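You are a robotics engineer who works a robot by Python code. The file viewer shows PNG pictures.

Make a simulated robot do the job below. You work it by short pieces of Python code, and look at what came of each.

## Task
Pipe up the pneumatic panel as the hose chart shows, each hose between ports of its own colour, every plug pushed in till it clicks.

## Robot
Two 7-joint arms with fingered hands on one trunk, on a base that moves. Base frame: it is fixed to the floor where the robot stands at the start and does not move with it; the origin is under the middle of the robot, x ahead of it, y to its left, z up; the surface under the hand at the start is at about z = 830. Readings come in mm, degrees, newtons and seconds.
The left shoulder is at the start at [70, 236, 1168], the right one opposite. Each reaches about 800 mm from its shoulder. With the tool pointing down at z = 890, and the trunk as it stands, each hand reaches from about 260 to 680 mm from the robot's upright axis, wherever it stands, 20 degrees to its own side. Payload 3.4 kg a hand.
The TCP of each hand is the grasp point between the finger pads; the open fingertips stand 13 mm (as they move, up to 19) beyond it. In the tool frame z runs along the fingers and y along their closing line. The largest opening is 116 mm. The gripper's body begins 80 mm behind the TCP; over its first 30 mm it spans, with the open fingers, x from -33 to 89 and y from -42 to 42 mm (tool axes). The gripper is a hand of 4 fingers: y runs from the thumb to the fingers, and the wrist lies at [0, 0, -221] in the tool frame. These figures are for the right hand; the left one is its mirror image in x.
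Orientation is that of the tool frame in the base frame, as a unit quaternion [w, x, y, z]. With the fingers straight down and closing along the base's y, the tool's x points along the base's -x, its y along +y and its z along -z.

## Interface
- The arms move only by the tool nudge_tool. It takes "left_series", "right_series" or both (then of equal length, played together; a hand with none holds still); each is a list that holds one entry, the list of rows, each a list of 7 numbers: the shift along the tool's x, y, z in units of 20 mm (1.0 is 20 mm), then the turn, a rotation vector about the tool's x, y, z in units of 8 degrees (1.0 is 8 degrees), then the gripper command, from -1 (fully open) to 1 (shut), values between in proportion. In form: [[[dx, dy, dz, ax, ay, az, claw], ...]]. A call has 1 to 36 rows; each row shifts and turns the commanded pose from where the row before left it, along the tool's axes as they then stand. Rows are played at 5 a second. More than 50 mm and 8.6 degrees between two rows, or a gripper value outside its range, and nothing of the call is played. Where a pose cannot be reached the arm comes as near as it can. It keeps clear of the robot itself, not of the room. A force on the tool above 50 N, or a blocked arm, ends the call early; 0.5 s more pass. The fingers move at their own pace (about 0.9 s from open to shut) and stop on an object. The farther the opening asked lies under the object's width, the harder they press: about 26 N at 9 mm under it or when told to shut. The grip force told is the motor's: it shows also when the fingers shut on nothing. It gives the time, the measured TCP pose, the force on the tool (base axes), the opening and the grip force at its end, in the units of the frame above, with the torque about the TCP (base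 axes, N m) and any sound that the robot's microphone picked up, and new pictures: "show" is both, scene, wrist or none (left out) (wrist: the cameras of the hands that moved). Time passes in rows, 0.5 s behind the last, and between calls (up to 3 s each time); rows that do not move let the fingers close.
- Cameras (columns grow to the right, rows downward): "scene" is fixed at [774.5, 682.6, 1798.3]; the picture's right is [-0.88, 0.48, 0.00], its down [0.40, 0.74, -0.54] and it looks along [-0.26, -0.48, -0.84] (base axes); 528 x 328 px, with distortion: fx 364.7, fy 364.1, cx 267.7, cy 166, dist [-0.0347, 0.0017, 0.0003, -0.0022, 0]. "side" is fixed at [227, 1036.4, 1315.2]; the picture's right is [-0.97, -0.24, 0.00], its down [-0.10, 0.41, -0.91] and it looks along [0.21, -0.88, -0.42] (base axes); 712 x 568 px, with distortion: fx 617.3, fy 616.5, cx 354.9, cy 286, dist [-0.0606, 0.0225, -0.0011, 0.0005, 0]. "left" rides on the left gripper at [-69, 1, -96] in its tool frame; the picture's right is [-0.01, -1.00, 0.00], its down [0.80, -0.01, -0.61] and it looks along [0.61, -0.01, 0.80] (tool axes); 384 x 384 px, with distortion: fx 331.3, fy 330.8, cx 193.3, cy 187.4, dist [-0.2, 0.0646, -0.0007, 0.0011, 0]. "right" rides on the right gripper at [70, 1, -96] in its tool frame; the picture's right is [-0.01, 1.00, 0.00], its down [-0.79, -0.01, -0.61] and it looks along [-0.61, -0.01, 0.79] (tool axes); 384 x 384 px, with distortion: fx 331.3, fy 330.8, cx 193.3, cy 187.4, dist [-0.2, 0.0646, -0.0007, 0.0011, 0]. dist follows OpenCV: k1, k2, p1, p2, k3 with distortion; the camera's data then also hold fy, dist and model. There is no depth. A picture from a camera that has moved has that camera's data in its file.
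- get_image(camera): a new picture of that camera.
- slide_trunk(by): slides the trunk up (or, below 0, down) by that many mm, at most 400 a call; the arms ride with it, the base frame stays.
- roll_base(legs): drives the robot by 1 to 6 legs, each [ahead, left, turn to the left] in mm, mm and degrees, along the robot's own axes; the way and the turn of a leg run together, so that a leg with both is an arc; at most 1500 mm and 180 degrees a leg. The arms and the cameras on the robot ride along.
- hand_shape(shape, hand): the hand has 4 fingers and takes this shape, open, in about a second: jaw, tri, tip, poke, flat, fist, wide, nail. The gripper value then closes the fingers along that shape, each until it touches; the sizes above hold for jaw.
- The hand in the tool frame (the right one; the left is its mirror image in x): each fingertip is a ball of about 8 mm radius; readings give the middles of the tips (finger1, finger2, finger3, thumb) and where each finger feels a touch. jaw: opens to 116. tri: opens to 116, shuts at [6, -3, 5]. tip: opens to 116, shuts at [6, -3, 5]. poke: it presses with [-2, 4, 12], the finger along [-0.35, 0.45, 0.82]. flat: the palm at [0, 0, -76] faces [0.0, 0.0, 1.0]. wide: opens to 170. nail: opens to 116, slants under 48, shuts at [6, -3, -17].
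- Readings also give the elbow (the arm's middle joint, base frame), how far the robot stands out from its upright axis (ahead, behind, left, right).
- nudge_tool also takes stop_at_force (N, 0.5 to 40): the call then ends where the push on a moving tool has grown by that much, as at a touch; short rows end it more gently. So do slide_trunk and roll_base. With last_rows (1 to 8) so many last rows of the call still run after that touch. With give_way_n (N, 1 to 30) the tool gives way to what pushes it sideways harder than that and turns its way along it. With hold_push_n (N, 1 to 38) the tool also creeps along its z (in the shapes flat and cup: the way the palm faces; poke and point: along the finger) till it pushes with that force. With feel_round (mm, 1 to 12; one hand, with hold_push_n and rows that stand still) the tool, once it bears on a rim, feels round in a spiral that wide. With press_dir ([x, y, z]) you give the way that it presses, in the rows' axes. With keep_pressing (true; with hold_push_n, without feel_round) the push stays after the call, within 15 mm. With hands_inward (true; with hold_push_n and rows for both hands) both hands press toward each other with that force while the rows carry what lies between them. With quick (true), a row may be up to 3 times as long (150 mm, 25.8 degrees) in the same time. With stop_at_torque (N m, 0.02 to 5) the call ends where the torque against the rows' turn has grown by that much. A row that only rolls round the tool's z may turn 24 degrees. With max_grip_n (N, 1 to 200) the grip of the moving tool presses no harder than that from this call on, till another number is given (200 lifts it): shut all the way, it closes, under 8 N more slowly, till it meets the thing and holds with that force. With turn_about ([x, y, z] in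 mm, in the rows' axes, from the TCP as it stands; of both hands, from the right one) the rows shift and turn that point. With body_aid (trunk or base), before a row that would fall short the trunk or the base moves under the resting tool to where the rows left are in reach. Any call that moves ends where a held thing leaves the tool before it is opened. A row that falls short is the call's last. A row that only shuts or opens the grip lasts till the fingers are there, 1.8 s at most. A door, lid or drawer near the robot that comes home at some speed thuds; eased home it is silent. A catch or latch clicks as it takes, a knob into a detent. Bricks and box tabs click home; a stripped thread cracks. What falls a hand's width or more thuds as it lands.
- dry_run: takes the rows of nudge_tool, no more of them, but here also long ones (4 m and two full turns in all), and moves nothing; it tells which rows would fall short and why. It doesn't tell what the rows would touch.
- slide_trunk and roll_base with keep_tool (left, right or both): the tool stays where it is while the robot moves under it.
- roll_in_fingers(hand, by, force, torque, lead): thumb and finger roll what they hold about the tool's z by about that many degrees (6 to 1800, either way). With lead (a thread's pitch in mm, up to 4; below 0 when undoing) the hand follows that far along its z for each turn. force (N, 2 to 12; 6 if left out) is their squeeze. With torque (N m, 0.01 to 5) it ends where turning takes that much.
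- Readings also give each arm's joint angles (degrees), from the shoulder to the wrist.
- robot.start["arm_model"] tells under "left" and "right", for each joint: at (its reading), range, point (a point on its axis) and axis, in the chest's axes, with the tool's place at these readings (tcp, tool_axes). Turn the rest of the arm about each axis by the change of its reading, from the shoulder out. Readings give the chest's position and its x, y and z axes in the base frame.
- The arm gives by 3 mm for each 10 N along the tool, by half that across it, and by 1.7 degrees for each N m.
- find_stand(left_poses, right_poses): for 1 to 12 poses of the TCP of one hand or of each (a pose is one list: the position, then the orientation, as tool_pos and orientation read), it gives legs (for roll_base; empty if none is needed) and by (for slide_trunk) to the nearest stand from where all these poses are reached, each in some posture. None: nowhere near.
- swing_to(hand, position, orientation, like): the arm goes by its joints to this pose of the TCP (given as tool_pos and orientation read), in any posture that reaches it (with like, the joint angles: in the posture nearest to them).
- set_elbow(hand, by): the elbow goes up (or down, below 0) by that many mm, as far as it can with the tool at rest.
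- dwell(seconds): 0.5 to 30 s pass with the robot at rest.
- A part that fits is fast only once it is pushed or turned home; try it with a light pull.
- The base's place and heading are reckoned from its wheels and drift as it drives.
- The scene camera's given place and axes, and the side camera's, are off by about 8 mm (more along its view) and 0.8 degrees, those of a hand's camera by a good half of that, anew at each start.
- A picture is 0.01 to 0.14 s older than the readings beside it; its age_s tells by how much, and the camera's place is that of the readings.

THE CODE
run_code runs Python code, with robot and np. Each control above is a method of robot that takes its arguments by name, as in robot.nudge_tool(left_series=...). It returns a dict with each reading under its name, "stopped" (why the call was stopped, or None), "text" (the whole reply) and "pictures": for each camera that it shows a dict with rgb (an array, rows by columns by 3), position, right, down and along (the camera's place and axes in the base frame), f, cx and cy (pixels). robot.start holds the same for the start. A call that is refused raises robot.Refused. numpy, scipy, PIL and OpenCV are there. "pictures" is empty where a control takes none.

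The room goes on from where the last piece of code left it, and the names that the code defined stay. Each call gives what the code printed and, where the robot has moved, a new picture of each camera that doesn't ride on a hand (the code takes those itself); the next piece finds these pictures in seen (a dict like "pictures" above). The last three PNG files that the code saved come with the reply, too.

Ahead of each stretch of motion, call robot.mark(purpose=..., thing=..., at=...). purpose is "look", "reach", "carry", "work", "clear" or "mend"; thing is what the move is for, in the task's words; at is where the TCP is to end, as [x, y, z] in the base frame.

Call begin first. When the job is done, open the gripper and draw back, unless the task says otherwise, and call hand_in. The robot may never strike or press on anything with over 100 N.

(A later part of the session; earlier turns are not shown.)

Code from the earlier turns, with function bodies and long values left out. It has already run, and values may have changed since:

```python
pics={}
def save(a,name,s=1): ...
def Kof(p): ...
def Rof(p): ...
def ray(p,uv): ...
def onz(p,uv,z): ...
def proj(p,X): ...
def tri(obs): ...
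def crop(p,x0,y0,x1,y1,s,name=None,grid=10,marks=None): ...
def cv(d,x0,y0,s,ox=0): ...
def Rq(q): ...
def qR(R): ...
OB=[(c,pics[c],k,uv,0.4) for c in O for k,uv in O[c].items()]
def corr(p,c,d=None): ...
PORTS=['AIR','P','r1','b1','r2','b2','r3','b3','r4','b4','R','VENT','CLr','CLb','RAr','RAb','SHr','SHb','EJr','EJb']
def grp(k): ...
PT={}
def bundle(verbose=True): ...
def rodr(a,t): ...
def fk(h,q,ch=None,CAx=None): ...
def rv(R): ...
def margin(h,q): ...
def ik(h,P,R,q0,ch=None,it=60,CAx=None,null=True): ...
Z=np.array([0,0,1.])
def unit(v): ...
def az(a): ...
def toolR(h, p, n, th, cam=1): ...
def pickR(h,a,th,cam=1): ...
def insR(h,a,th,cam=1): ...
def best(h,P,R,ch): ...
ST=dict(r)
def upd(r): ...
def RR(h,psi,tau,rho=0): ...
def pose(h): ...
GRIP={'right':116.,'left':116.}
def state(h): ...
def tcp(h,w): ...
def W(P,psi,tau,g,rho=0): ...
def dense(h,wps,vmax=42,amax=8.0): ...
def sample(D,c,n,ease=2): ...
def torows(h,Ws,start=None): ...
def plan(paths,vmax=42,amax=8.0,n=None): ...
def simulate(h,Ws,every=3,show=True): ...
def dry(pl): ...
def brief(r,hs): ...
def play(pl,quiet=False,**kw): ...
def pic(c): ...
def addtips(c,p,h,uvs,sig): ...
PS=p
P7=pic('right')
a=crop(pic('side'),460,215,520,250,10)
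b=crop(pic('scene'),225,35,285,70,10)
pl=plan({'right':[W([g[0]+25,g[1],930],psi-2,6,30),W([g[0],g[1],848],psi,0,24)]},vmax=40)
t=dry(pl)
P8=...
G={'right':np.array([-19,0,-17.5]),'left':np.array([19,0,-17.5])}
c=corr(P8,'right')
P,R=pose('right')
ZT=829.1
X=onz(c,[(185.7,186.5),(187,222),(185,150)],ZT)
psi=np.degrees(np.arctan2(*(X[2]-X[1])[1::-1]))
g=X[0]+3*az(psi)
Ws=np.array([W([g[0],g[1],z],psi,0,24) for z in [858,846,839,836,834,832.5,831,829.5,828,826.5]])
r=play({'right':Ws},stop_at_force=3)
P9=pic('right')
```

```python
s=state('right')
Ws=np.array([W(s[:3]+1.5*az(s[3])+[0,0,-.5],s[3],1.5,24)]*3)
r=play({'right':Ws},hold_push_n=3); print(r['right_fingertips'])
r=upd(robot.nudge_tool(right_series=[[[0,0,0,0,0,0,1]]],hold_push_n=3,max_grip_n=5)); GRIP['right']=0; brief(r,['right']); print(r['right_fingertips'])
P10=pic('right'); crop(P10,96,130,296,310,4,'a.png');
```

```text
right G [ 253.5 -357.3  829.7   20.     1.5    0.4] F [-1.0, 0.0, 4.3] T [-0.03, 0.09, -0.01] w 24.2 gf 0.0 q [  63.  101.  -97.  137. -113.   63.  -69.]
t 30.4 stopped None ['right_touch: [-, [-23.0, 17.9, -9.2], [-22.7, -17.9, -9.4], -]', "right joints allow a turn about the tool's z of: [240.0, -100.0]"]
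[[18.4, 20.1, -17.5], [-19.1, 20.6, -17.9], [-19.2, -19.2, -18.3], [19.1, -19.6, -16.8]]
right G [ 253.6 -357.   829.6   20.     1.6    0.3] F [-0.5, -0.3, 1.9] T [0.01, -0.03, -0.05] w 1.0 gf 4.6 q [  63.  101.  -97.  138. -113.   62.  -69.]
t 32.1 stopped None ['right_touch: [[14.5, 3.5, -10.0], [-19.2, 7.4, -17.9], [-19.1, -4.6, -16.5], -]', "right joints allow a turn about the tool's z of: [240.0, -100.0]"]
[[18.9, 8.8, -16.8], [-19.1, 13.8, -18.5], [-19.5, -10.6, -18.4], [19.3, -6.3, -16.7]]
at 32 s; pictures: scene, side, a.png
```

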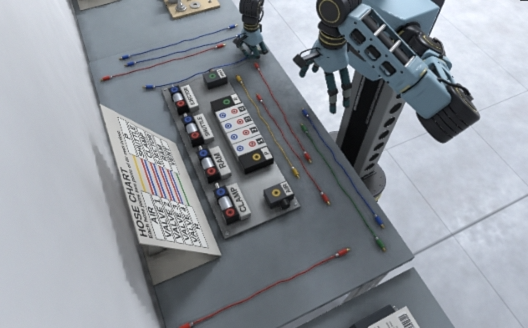

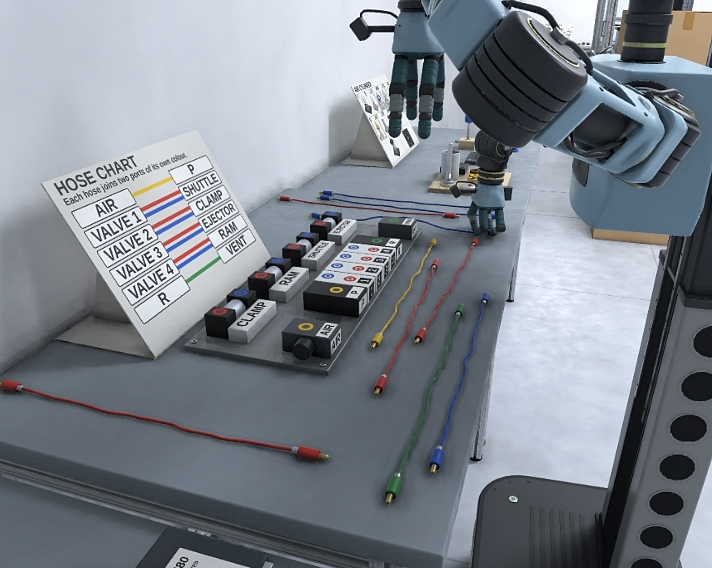

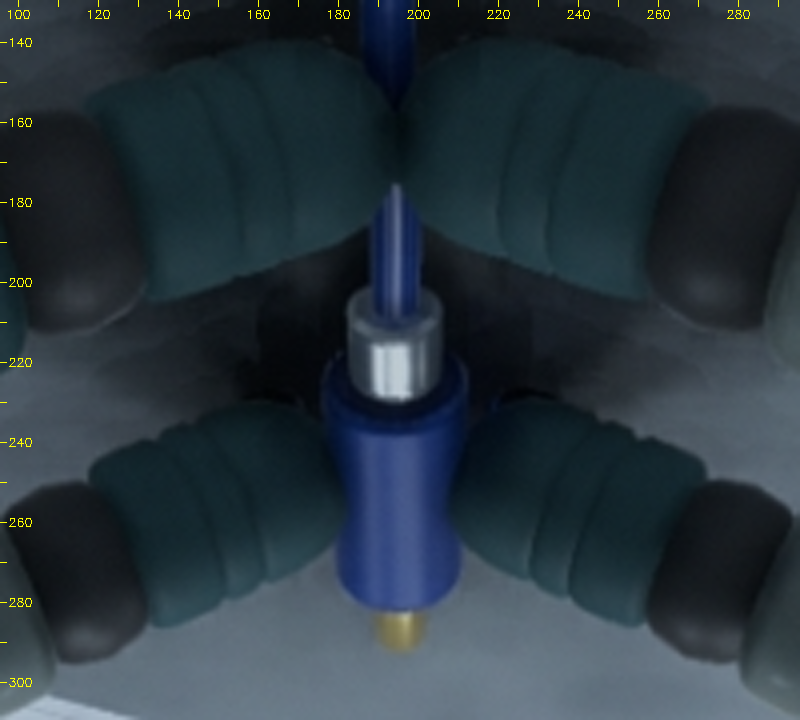

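```python
s=state('right')
Ws=np.array([W([s[0],s[1],s[2]+d],s[3],s[4],0) for d in (6,14,22,30,38)])
robot.mark(purpose='carry',thing='blue hose plug',at=tcp('right',Ws[-1])[0].tolist())
r=play({'right':Ws}); print(r['right_fingertips'])
P11=pic('right'); crop(P11,96,130,296,310,4,'a.png');
```

```text
right G [ 253.7 -357.5  866.1   20.3    1.6   -0.1] F [0.0, -0.8, 0.7] T [0.01, -0.02, -0.01] w 0.9 gf 5.0 q [  66.  106.  -92.  142. -107.   68.  -71.]
t 33.6 stopped None ['right_touch: [-, [-18.9, 6.9, -17.0], [-18.8, -4.8, -15.7], -]', "right joints allow a turn about the tool's z of: [240.0, -100.0]"]
[[18.4, 8.6, -16.8], [-19.1, 13.8, -18.5], [-19.5, -10.6, -18.4], [18.7, -7.6, -17.1]]
at 34 s; pictures: scene, side, a.png
```

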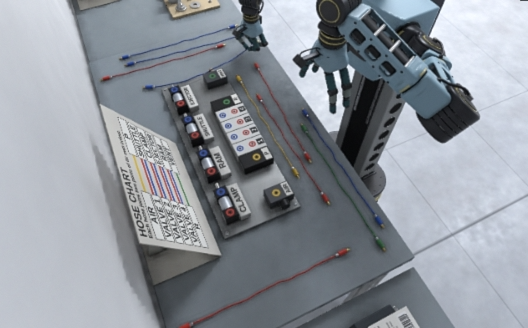

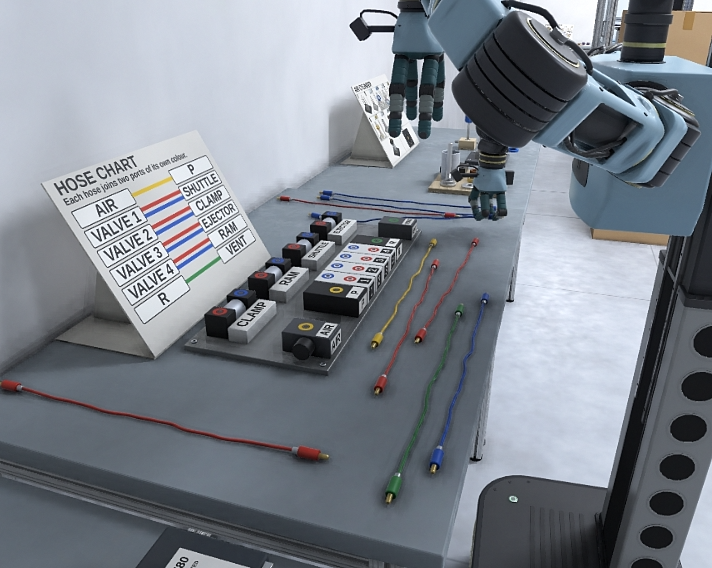

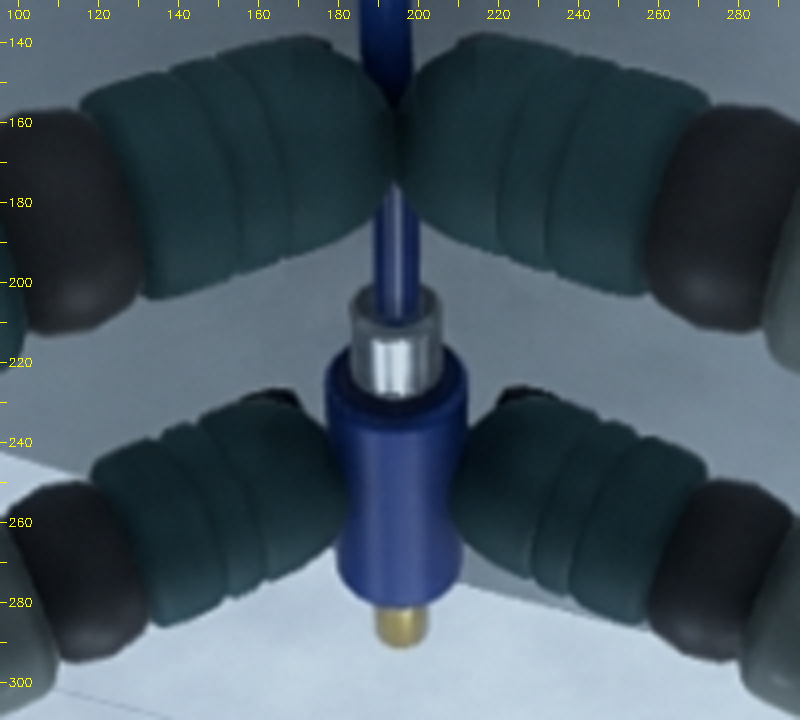

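```python
pl=plan({'right':[W([312,-378,1010],22,14,0),W([350,-355,1165],30,40,0)]},vmax=32)
t=dry(pl); print(len(pl['right']),t[:200])
if t.startswith('every'):
    robot.mark(purpose='carry',thing='blue hose plug',at=tcp('right',pl['right'][-1])[0].tolist())
    r=play(pl); print(r['right_fingertips'])
    P12=pic('right'); crop(P12,0,0,384,384,2,'a.png'); crop(pic('side'),280,20,560,260,4,'b.png')
```

```text
12 every row is in reach
right fingertips at the last pose, as now bent (base frame): [[379.0, -348.0, 1189.0], [356.0, -367.0, 1166.0], [344.0, -346.0, 1166.0], [372.0, -335.0, 1189.0]]
right G [ 349.8 -354.6 1165.3   30.    39.9   -0. ] F [1.0, 0.1, 0.3] T [0.03, 0.02, 0.02] w 0.7 gf 5.7 q [ 96. 109. -58. 129. -63.  80. -93.]
t 36.5 stopped None ['right_touch: [-, [-18.3, 7.0, -15.6], [-18.9, -4.4, -15.8], -]', "right joints allow a turn about the tool's z of: [300.0, -80.0]"]
[[18.4, 8.6, -16.8], [-19.1, 13.8, -18.5], [-19.5, -10.6, -18.4], [18.7, -7.6, -17.1]]
at 37 s; pictures: scene, side, a.png, b.png
```

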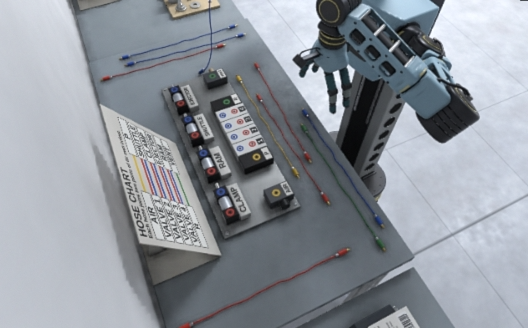

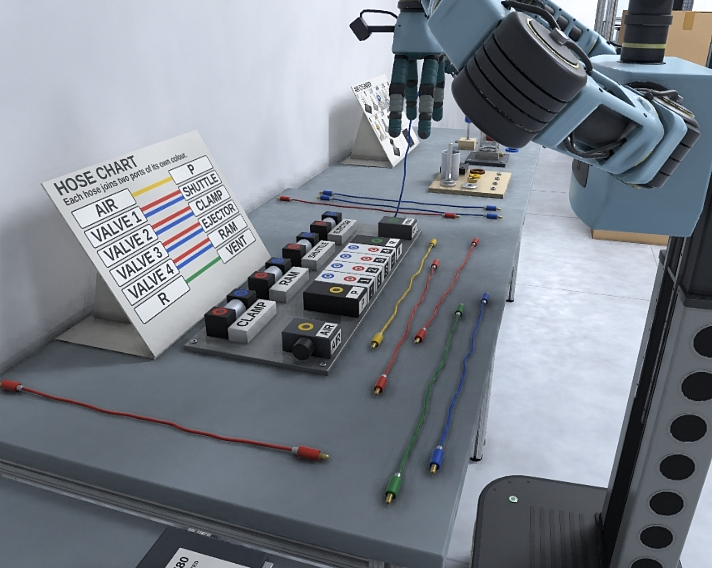

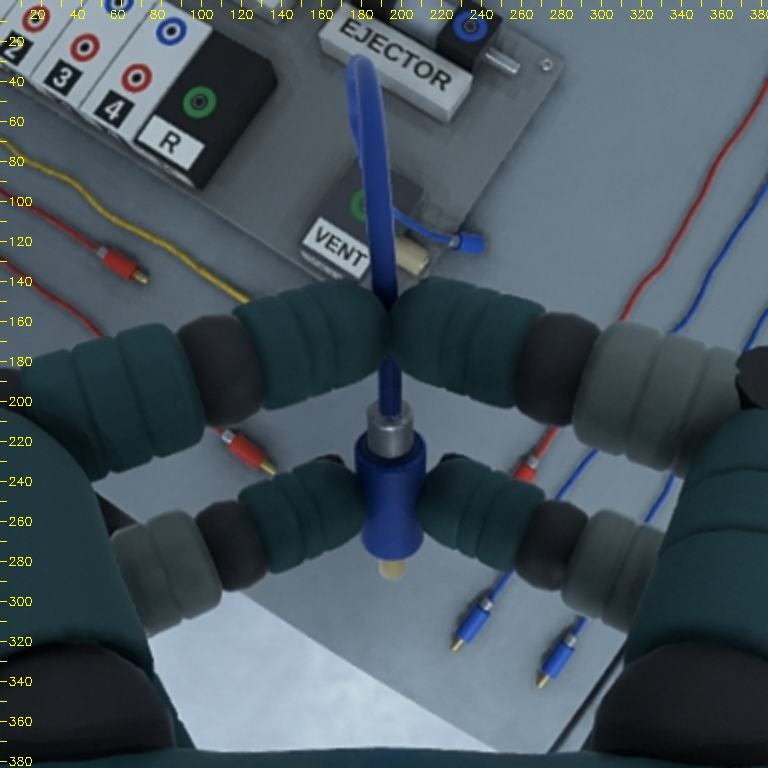

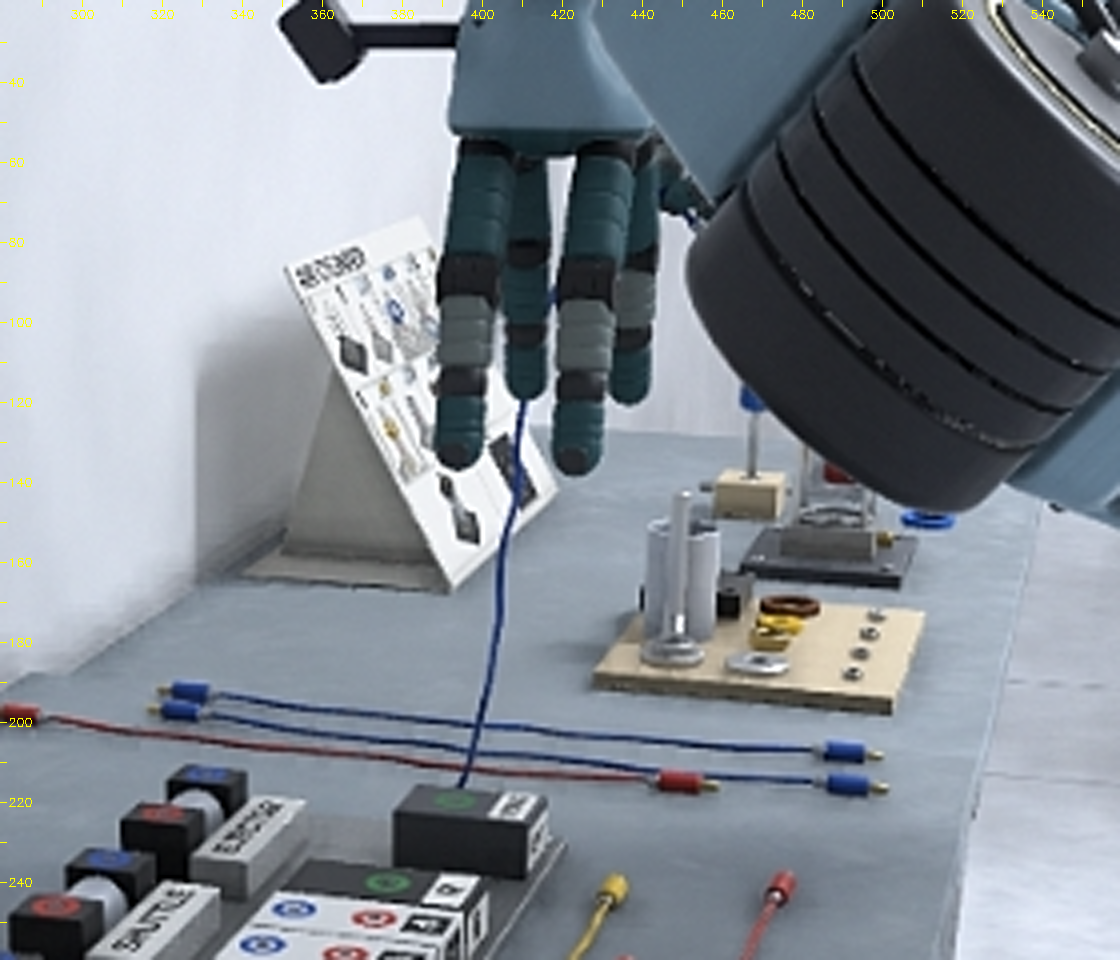

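```python
LT=25.5
def over(port,h,psi,tau,g=0,L=LT): 
    t=np.radians(tau); return W(np.array(port)+h*Z+L*(np.sin(t)*Z+np.cos(t)*az(psi)),psi,tau,g)
pl=plan({'right':[W([405,-425,1182],28,42,0),W([448,-425,1160],24,44,0),W([465,-335,1075],18,48,0),W([515,-150,965],12,54,0),over(PT['b4'],18,10,55)]},vmax=32)
t=dry(pl); print(len(pl['right']),t[:200]); simulate('right',pl['right'])
if t.startswith('every'):
    robot.mark(purpose='carry',thing='blue hose plug',at=tcp('right',pl['right'][-1])[0].tolist())
    r=play(pl); print(r['right_fingertips'])
    P13=pic('right'); crop(P13,0,0,384,384,3,'a.png',marks=proj(corr(P13,'right'),[PT[k] for k in PORTS])); crop(pic('side'),280,120,520,300,5,'b.png')
```

```text
20 every row is in reach
right fingertips at the last pose, as now bent (base frame): [[556.0, -86.0, 935.0], [534.0, -95.0, 905.0], [530.0, -71.0, 905.0], [553.0, -71.0, 935.0]]
0 [ 355. -368. 1171.   30.   40.   -0.    0.] [ 94. 108. -57. 125. -63.  80. -96.] 0.0 [   7. -505. 1177.]
3 [ 417. -425. 1179.   27.   42.    0.    0.] [  88.   99.  -55.  108.  -68.   79. -103.] 0.0 [  49. -511. 1183.]
6 [ 458. -390. 1117.   20.   46.    0.    0.] [ 80.  99. -61. 118. -79.  60. -90.] 0.0 [  51. -511. 1183.]
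9 [ 470. -314. 1060.   17.   49.    0.    0.] [  73.   95.  -65.  131. -103.   50.  -64.] 0.0 [  76. -512. 1176.]
12 [ 492. -232. 1014.   14.   52.    0.    0.] [  68.   78.  -69.  133. -132.   55.  -38.] 0.0 [ 148. -499. 1144.]
15 [ 514. -153.  967.   12.   54.    0.    0.] [  65.   58.  -77.  128. -153.   64.  -23.] 0.0 [ 223. -455. 1102.]
18 [530. -89. 912.  10.  55.   0.   0.] [  78.   42. -100.  117. -163.   64.   -3.] 0.0 [ 285. -399. 1116.]
19 [532. -81. 905.  10.  55.   0.   0.] [  85.   38. -109.  115. -162.   63.    4.] 0.0 [ 298. -385. 1137.]
right G [533.8 -81.9 905.4  10.1  55.   -0.1] F [-0.5, -0.2, -0.4] T [0.0, 0.01, 0.01] w 0.0 gf 4.9 q [  79.   40. -102.  116. -164.   65.   -1.]
t 41.5 stopped None ["right joints allow a turn about the tool's z of: [170.0, -210.0]"]
[[18.4, 8.6, -16.8], [-19.4, 9.7, -19.2], [-19.2, -7.9, -19.9], [18.7, -5.8, -17.8]]
at 42 s; pictures: scene, side, a.png, b.png
```

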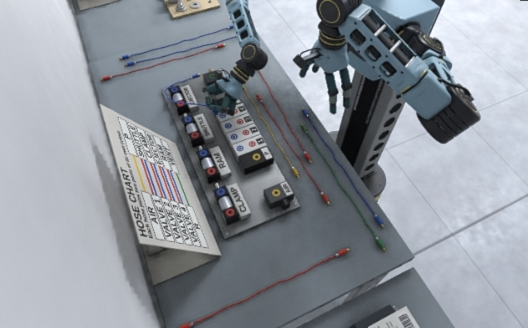

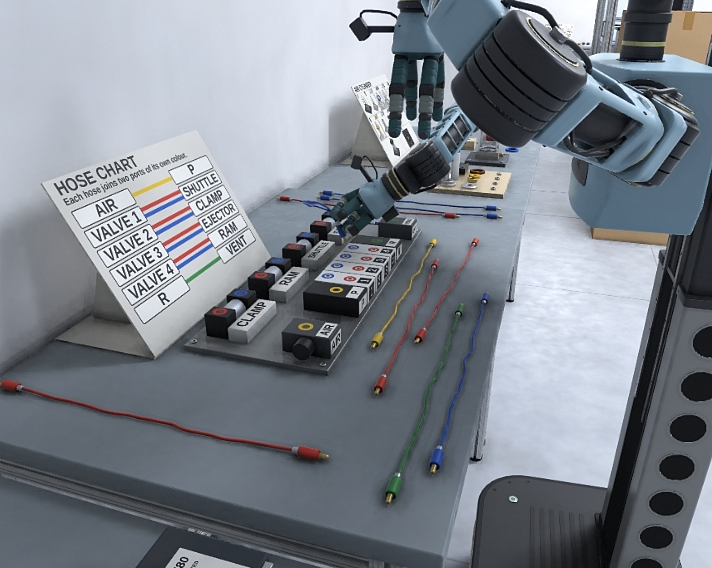

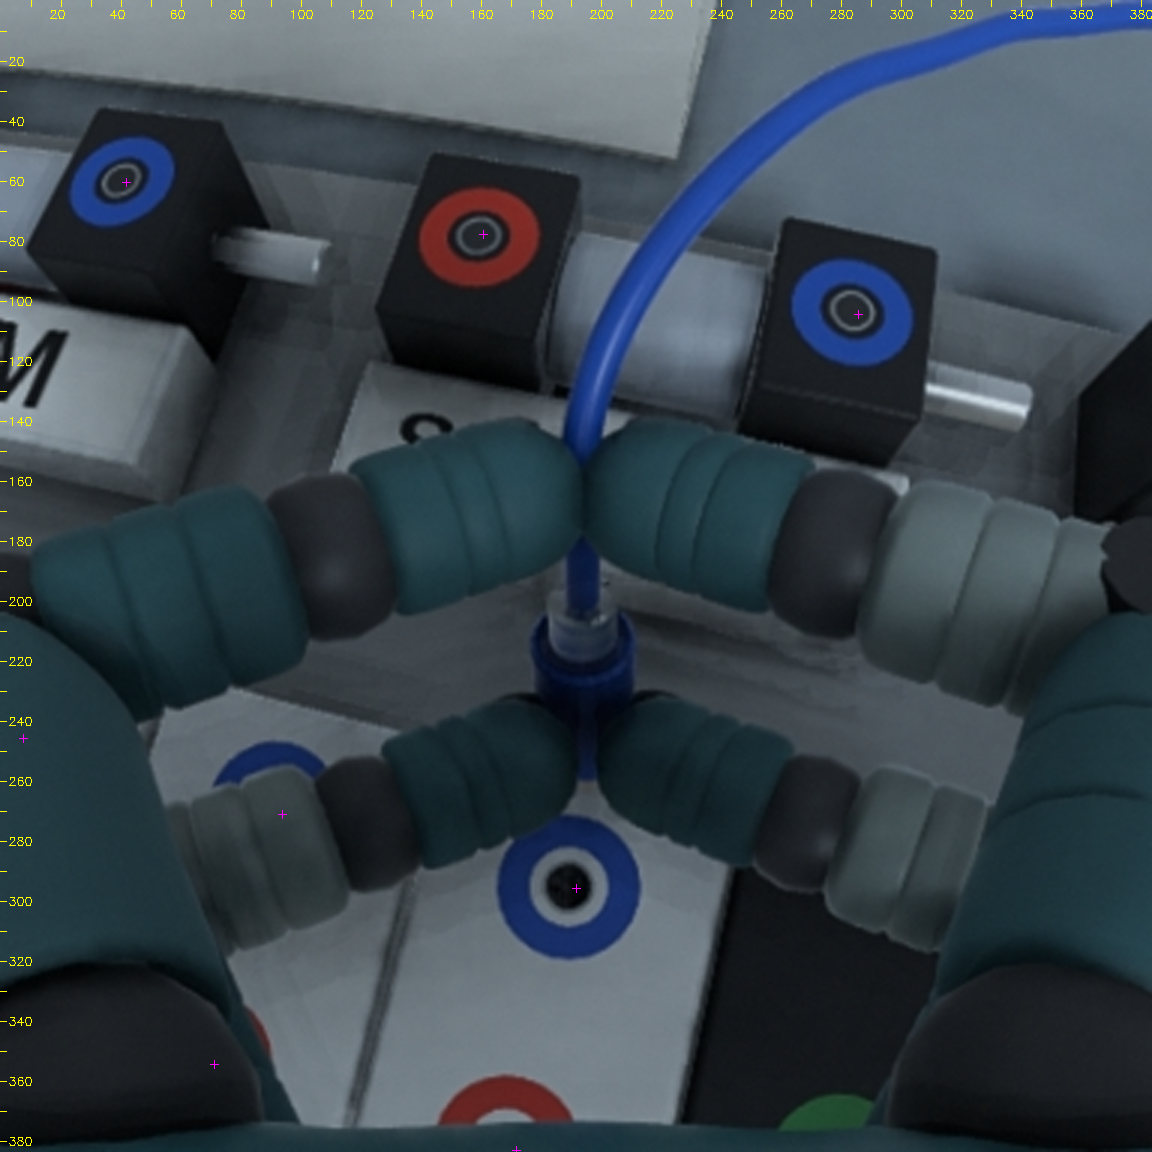

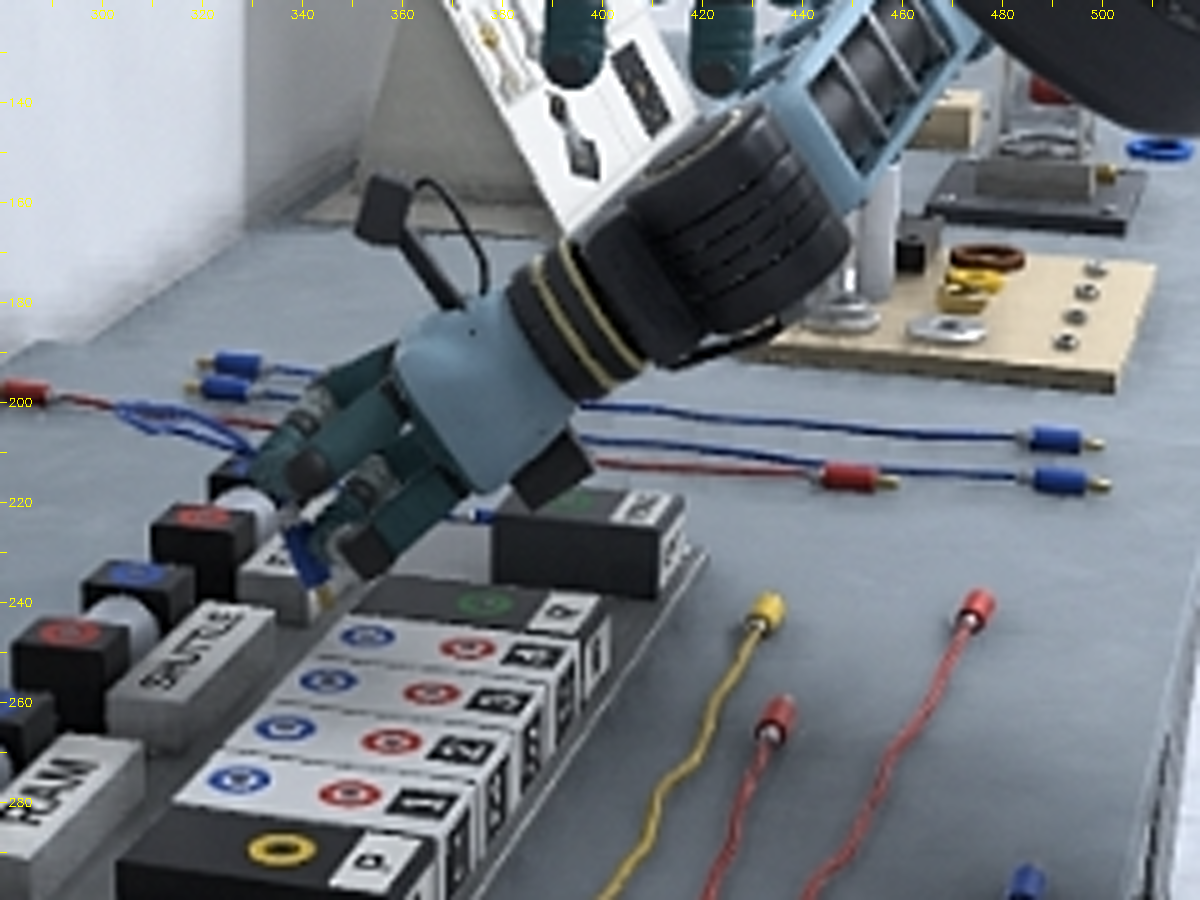

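```python
for k,uv in cv(dict(b4=(568,886),SHr=(479,236),SHb=(852,311),RAb=(121,181)),0,0,3).items(): OB.append(('right',P13,k,uv,0.7))
bundle()
PS2=pic('side'); crop(PS2,320,205,375,260,14,'a.png',grid=5,marks=[proj(corr(PS2,'side'),PT['b4'])])
crop(P13,160,180,230,320,7,'b.png'); crop(pic('scene'),170,55,250,125,10,'c.png')
print(PT['b4'])
```

```text
rms 0.5657795357860246 zg [865.6 870.2 865.3 828.9]
scene [-0.57, 6.03, -2.31, -0.03, 0.62, -0.19]
side [-3.2, 1.21, -2.04, 0.3, -0.48, -0.48]
left [-0.55, 0.12, 0.76, -0.08, 0.03, -0.03]
right [-0.12, -1.85, -5.02, -0.3, 0.34, 0.01]
[517.5 -83.1 865.6]
at 42 s; pictures: a.png, b.png, c.png
```

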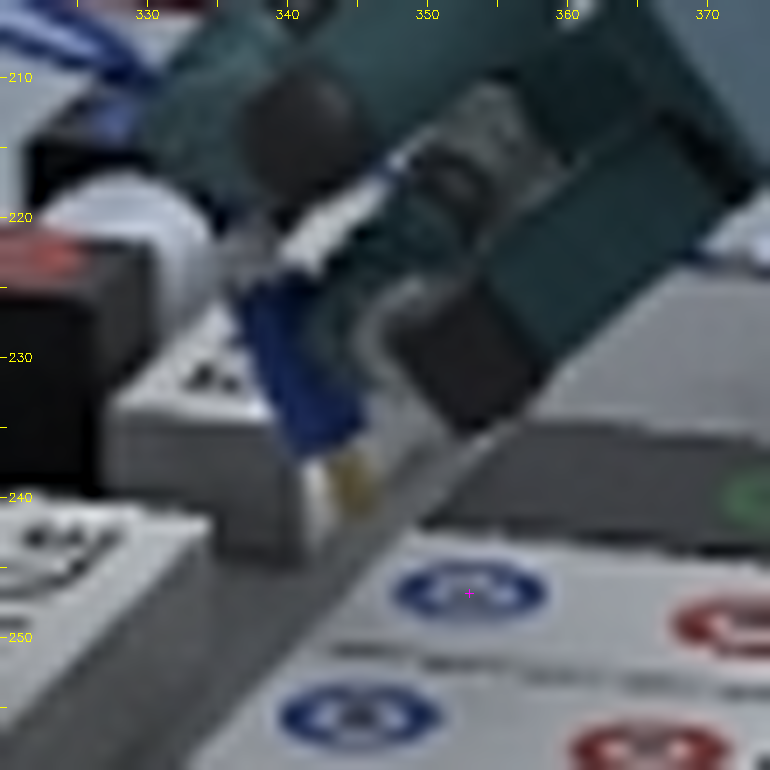

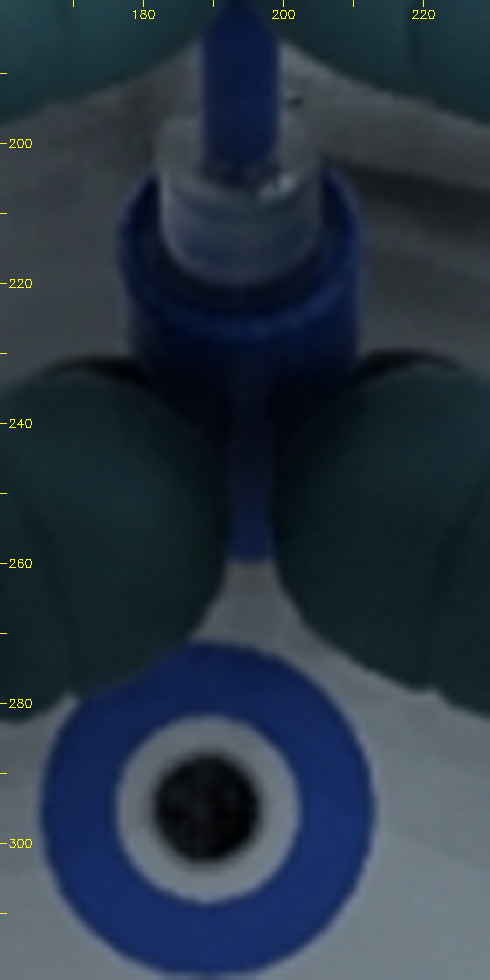

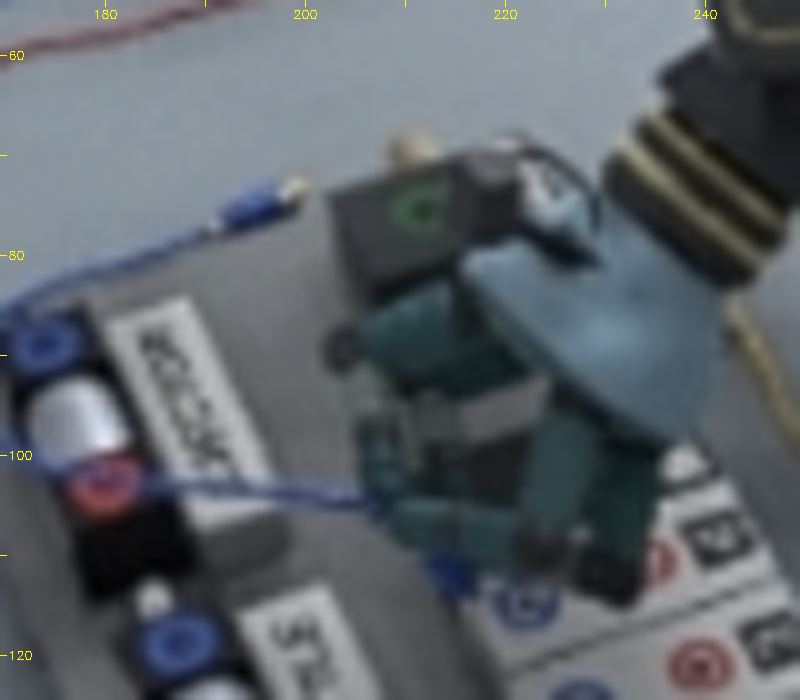

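```python
def onplane(p,uv,P0,n):
    d=ray(p,uv); o=np.array(p['position']); return o+d*((P0-o)@n/(d@n))[...,None]
P,R=pose('right'); c=corr(P13,'right'); cs=corr(PS2,'side')
for y0 in (0,1):
    X=onplane(cs,[(345.2,241.2),(343.2,236),(338.3,224.7),(336.5,220.5)],P+R[:,1]*y0,R[:,1]); Xt=(X-P)@R; print(Xt, proj(c,X).round(1).tolist(), np.linalg.norm(np.diff(X,axis=0),axis=1))
d=unit(X[0]-X[3]); print(X[0],d,np.degrees(np.arccos(-d[2])))
# ring / rear face from the hand camera
rear=np.array(c['position'])+ray(c,(194,214))*13/(34.5/331.3)/(ray(c,(194,214))@c['along']); print((rear-P)@R)
```

```text
[[-42.8  -0.   -1.2]
 [-31.5  -0.   -4.3]
 [ -6.6  -0.   -9.9]
 [  2.5  -0.  -12. ]] [[192.4, 259.8], [192.2, 248.2], [191.7, 213.8], [191.4, 198.1]] [11.7 25.5  9.4]
[[-43.    1.   -0.9]
 [-31.7   1.   -4. ]
 [ -6.9   1.   -9.6]
 [  2.3   1.  -11.7]] [[194.6, 259.6], [194.6, 248.0], [194.4, 213.7], [194.4, 198.0]] [11.7 25.5  9.4]
[533.7 -83.  876.2] [-0.4 -0.1 -0.9] 21.67701278638292
[-10.    0.9  -6.3]
at 42 s; pictures: none, as the robot has not moved
```

```python
GA=dict(G)
G['right']=np.array([-43,1,-1.])
pl=plan({'right':[W(PT['b4']+[0,0,5],24,70,0)]},vmax=10,amax=6); t=dry(pl); print(len(pl['right']),t[:300]); simulate('right',pl['right'])
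if t.startswith('every'):
    robot.mark(purpose='carry',thing='blue hose plug',at=tcp('right',pl['right'][-1])[0].tolist())
    r=play(pl); print(r['right_fingertips'])
    P14=pic('right'); crop(P14,130,170,260,310,6,'a.png',marks=proj(corr(P14,'right'),[PT['b4'],state('right')[:3]])); PS2=pic('side'); crop(PS2,325,205,400,260,12,'b.png',marks=proj(corr(PS2,'side'),[PT['b4'],state('right')[:3]]))
```

```text
4 right hand would fall short: row 1, 2, 3, 4 (row 1: joint 5 at its end (1 is at the shoulder); short by 3.0 mm and 2.0 degrees; another posture of the arm reaches the last pose; with body_aid the robot looks for a place from which the rows are in reach)
right fingertips at the last pose, as now bent
0 [530. -83. 875.  14.  59.  -0.   0.] [ 117.   16. -147.  117. -164.   54.   46.] 21.1 [ 319. -297. 1270.]
3 [517. -83. 871.  24.  70.   0.   0.] [ 116.   14. -147.  123. -164.   63.   54.] 130.1 [ 322. -290. 1267.]
at 42 s; pictures: scene, side
```

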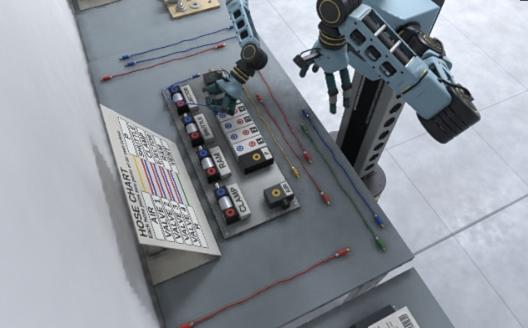

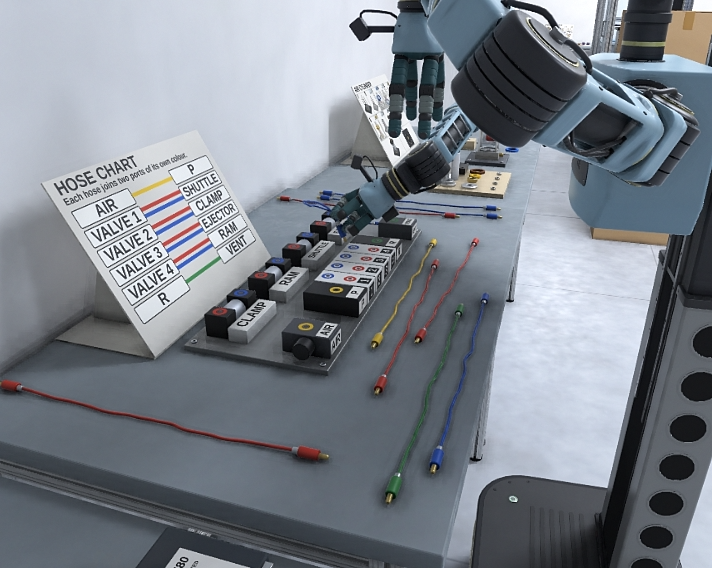

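```python
for psi,tau in [(5,58),(0,62),(0,70),(-5,66),(-10,70),(-15,70),(-20,72)]:
    pl=plan({'right':[W(PT['b4']+[0,0,5],psi,tau,0),W(PT['b4']+[0,0,-13],psi,tau,0)]},vmax=10,amax=6); print(psi,tau,dry(pl).split('\n')[0][:170], round(simulate('right',pl['right'],show=False)))
```

```text
5 58 every row is in reach 0
0 62 every row is in reach 0
0 70 every row is in reach -4
-5 66 every row is in reach 1
-10 70 every row is in reach 1
-15 70 every row is in reach 1
-20 72 every row is in reach 1
at 42 s; pictures: scene, side
```

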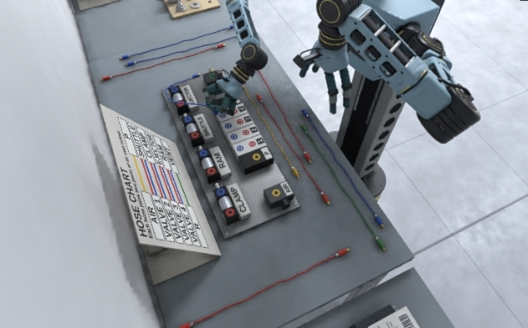

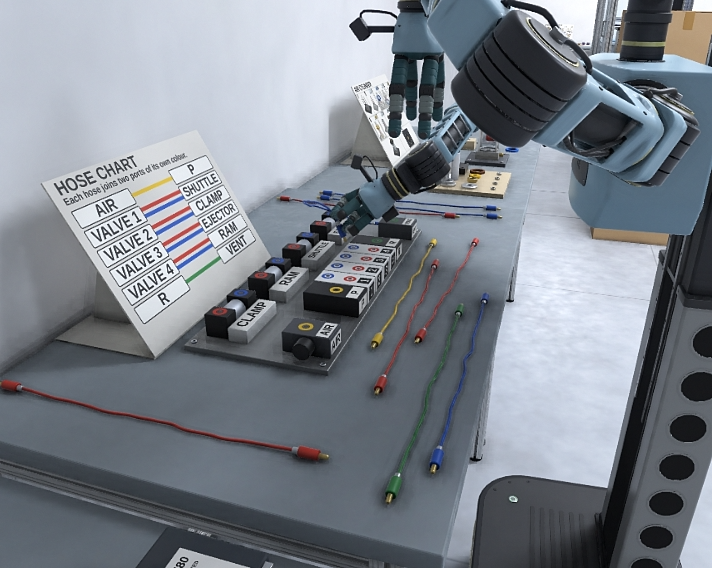

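```python
pl=plan({'right':[W(PT['b4']+[0,0,5],-8,68,0)]},vmax=10,amax=6)
robot.mark(purpose='carry',thing='blue hose plug',at=tcp('right',pl['right'][-1])[0].tolist())
r=play(pl); print(r['right_fingertips'])
P14=pic('right'); crop(P14,130,170,260,310,6,'a.png',marks=proj(corr(P14,'right'),[PT['b4'],state('right')[:3]])); PS2=pic('side'); crop(PS2,325,205,400,260,12,'b.png',marks=proj(corr(PS2,'side'),[PT['b4'],state('right')[:3]]));
```

```text
right G [516.9 -83.  868.9  -8.1  67.9   0.2] F [0.3, 0.1, -0.3] T [-0.03, -0.02, 0.05] w 0.0 gf 4.8 q [  97.   18. -130.  115. -164.   90.   40.]
t 43.1 stopped None ["right joints allow a turn about the tool's z of: [130.0, -230.0]"]
[[18.4, 8.6, -16.8], [-19.4, 9.7, -19.2], [-19.2, -7.9, -19.9], [18.7, -5.8, -17.8]]
at 43 s; pictures: scene, side, a.png, b.png
```

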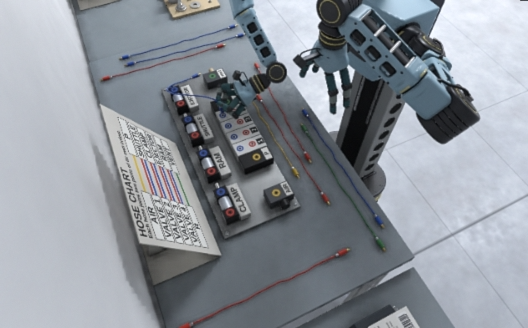

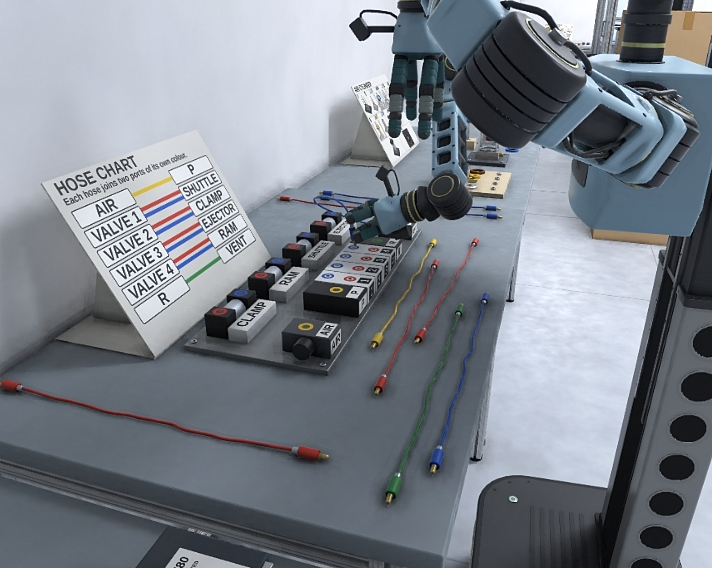

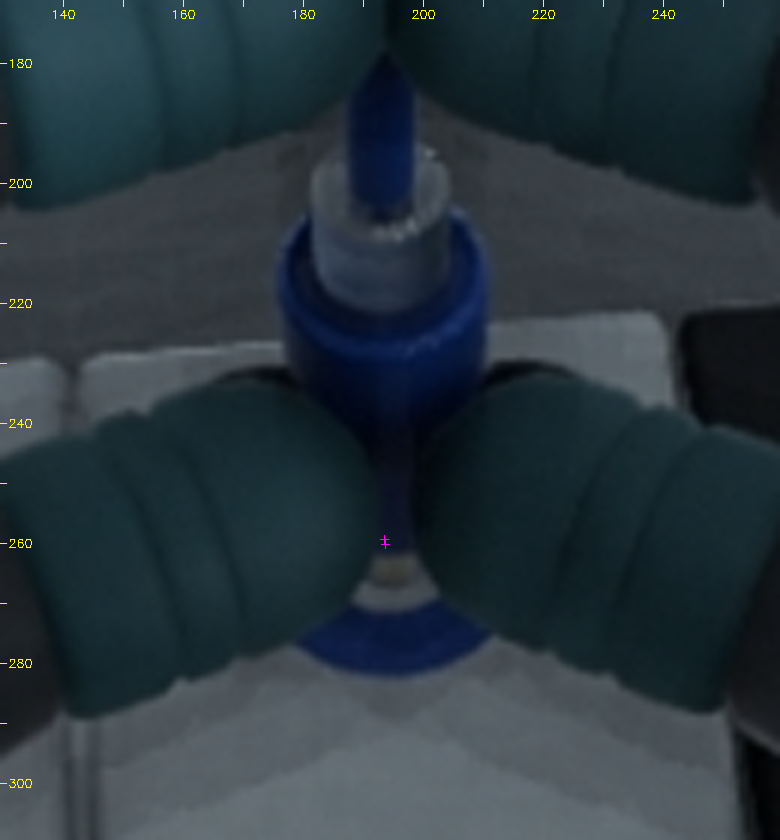

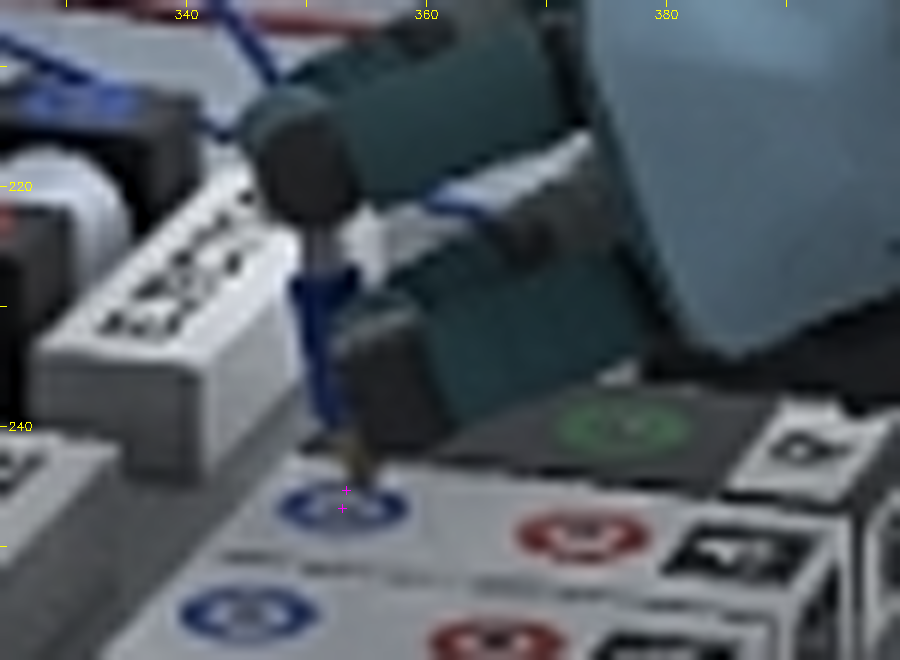

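```python
s=state('right'); p0=s[:3]+3*az(s[3])+0.5*az(s[3]+90)
Ws=np.array([W(p0+[0,0,d],s[3],s[4],0) for d in (0,0,-1.5,-3,-4.5,-6,-7.5)])
robot.mark(purpose='work',thing='blue hose plug into valve 4',at=tcp('right',Ws[-1])[0].tolist())
r=play({'right':Ws},stop_at_force=2.5); print(r['right_fingertips'])
def look2(port,h='right',box=None):
    p=pic(h); a=crop(p,130,170,260,310,5,marks=proj(corr(p,h),[PT[port]])); ps=pic('side'); u,v=proj(corr(ps,'side'),PT[port]).round().astype(int)
    b=crop(ps,u-30,v-45,u+40,v+25,10,marks=[proj(corr(ps,'side'),PT[port])]); save(np.hstack([a,b]),'a.png'); return p,ps
look2('b4');
```

```text
right G [518.3 -83.2 863.2  -8.   67.8   0.2] F [-0.2, -0.1, 2.5] T [0.03, 0.03, 0.0] w 0.0 gf 4.9 q [  96.   17. -130.  114. -164.   89.   41.]
t 45.1 stopped None ['right_touch: [-, [-14.3, 6.6, -11.4], [-13.8, -5.5, -11.2], -]', "right joints allow a turn about the tool's z of: [130.0, -230.0]"]
[[18.4, 8.6, -16.8], [-19.4, 9.7, -19.2], [-19.2, -7.9, -19.9], [18.7, -5.8, -17.8]]
at 45 s; pictures: scene, side, a.png
```

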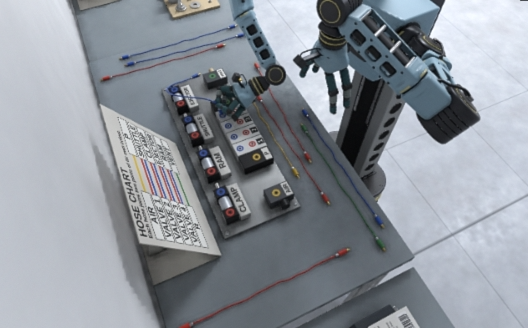

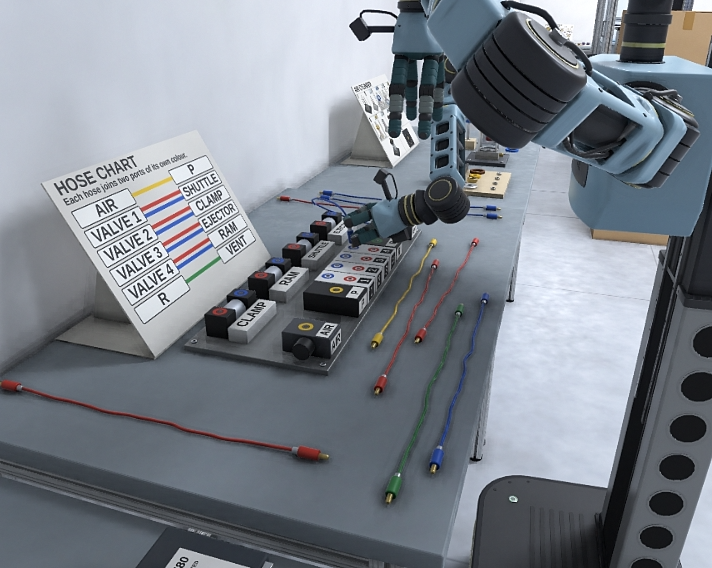

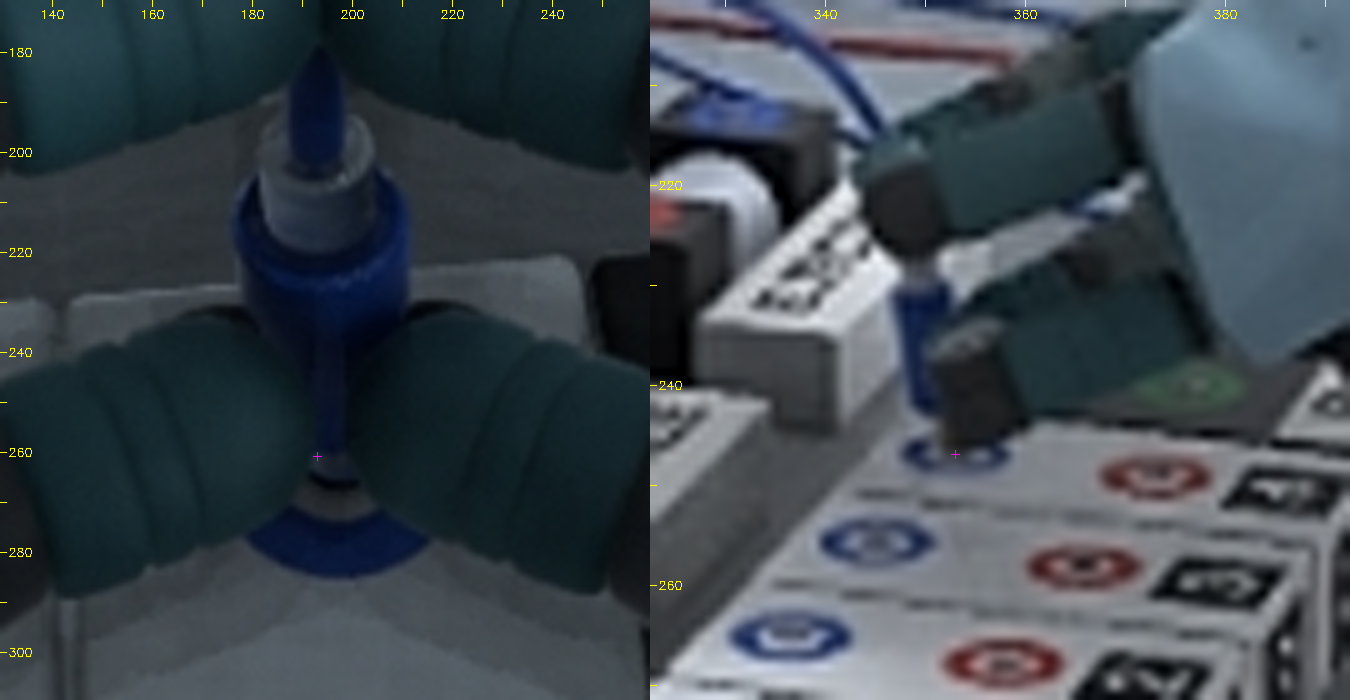

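```python
s=state('right'); P,R=pose('right'); dn=(R.T@-Z).tolist()
Ws=np.array([W(s[:3]-d*az(s[3])-0.15*d*az(s[3]+90),s[3],s[4],0) for d in (1,2,3,4,5,6,6,6)])
r=play({'right':Ws},hold_push_n=3,press_dir=dn); print(r['right_fingertips'])
look2('b4');
```

```text
right G [513.6 -82.7 861.6  -8.1  67.9  -0.3] F [0.9, 0.5, 3.3] T [0.01, 0.03, 0.0] w 0.0 gf 5.4 q [  96.   17. -130.  114. -164.   90.   40.]
t 46.9 stopped None ["right joints allow a turn about the tool's z of: [130.0, -230.0]"]
[[18.4, 8.6, -16.8], [-19.4, 9.7, -19.2], [-19.2, -7.9, -19.9], [18.7, -5.8, -17.8]]
at 47 s; pictures: scene, side, a.png
```

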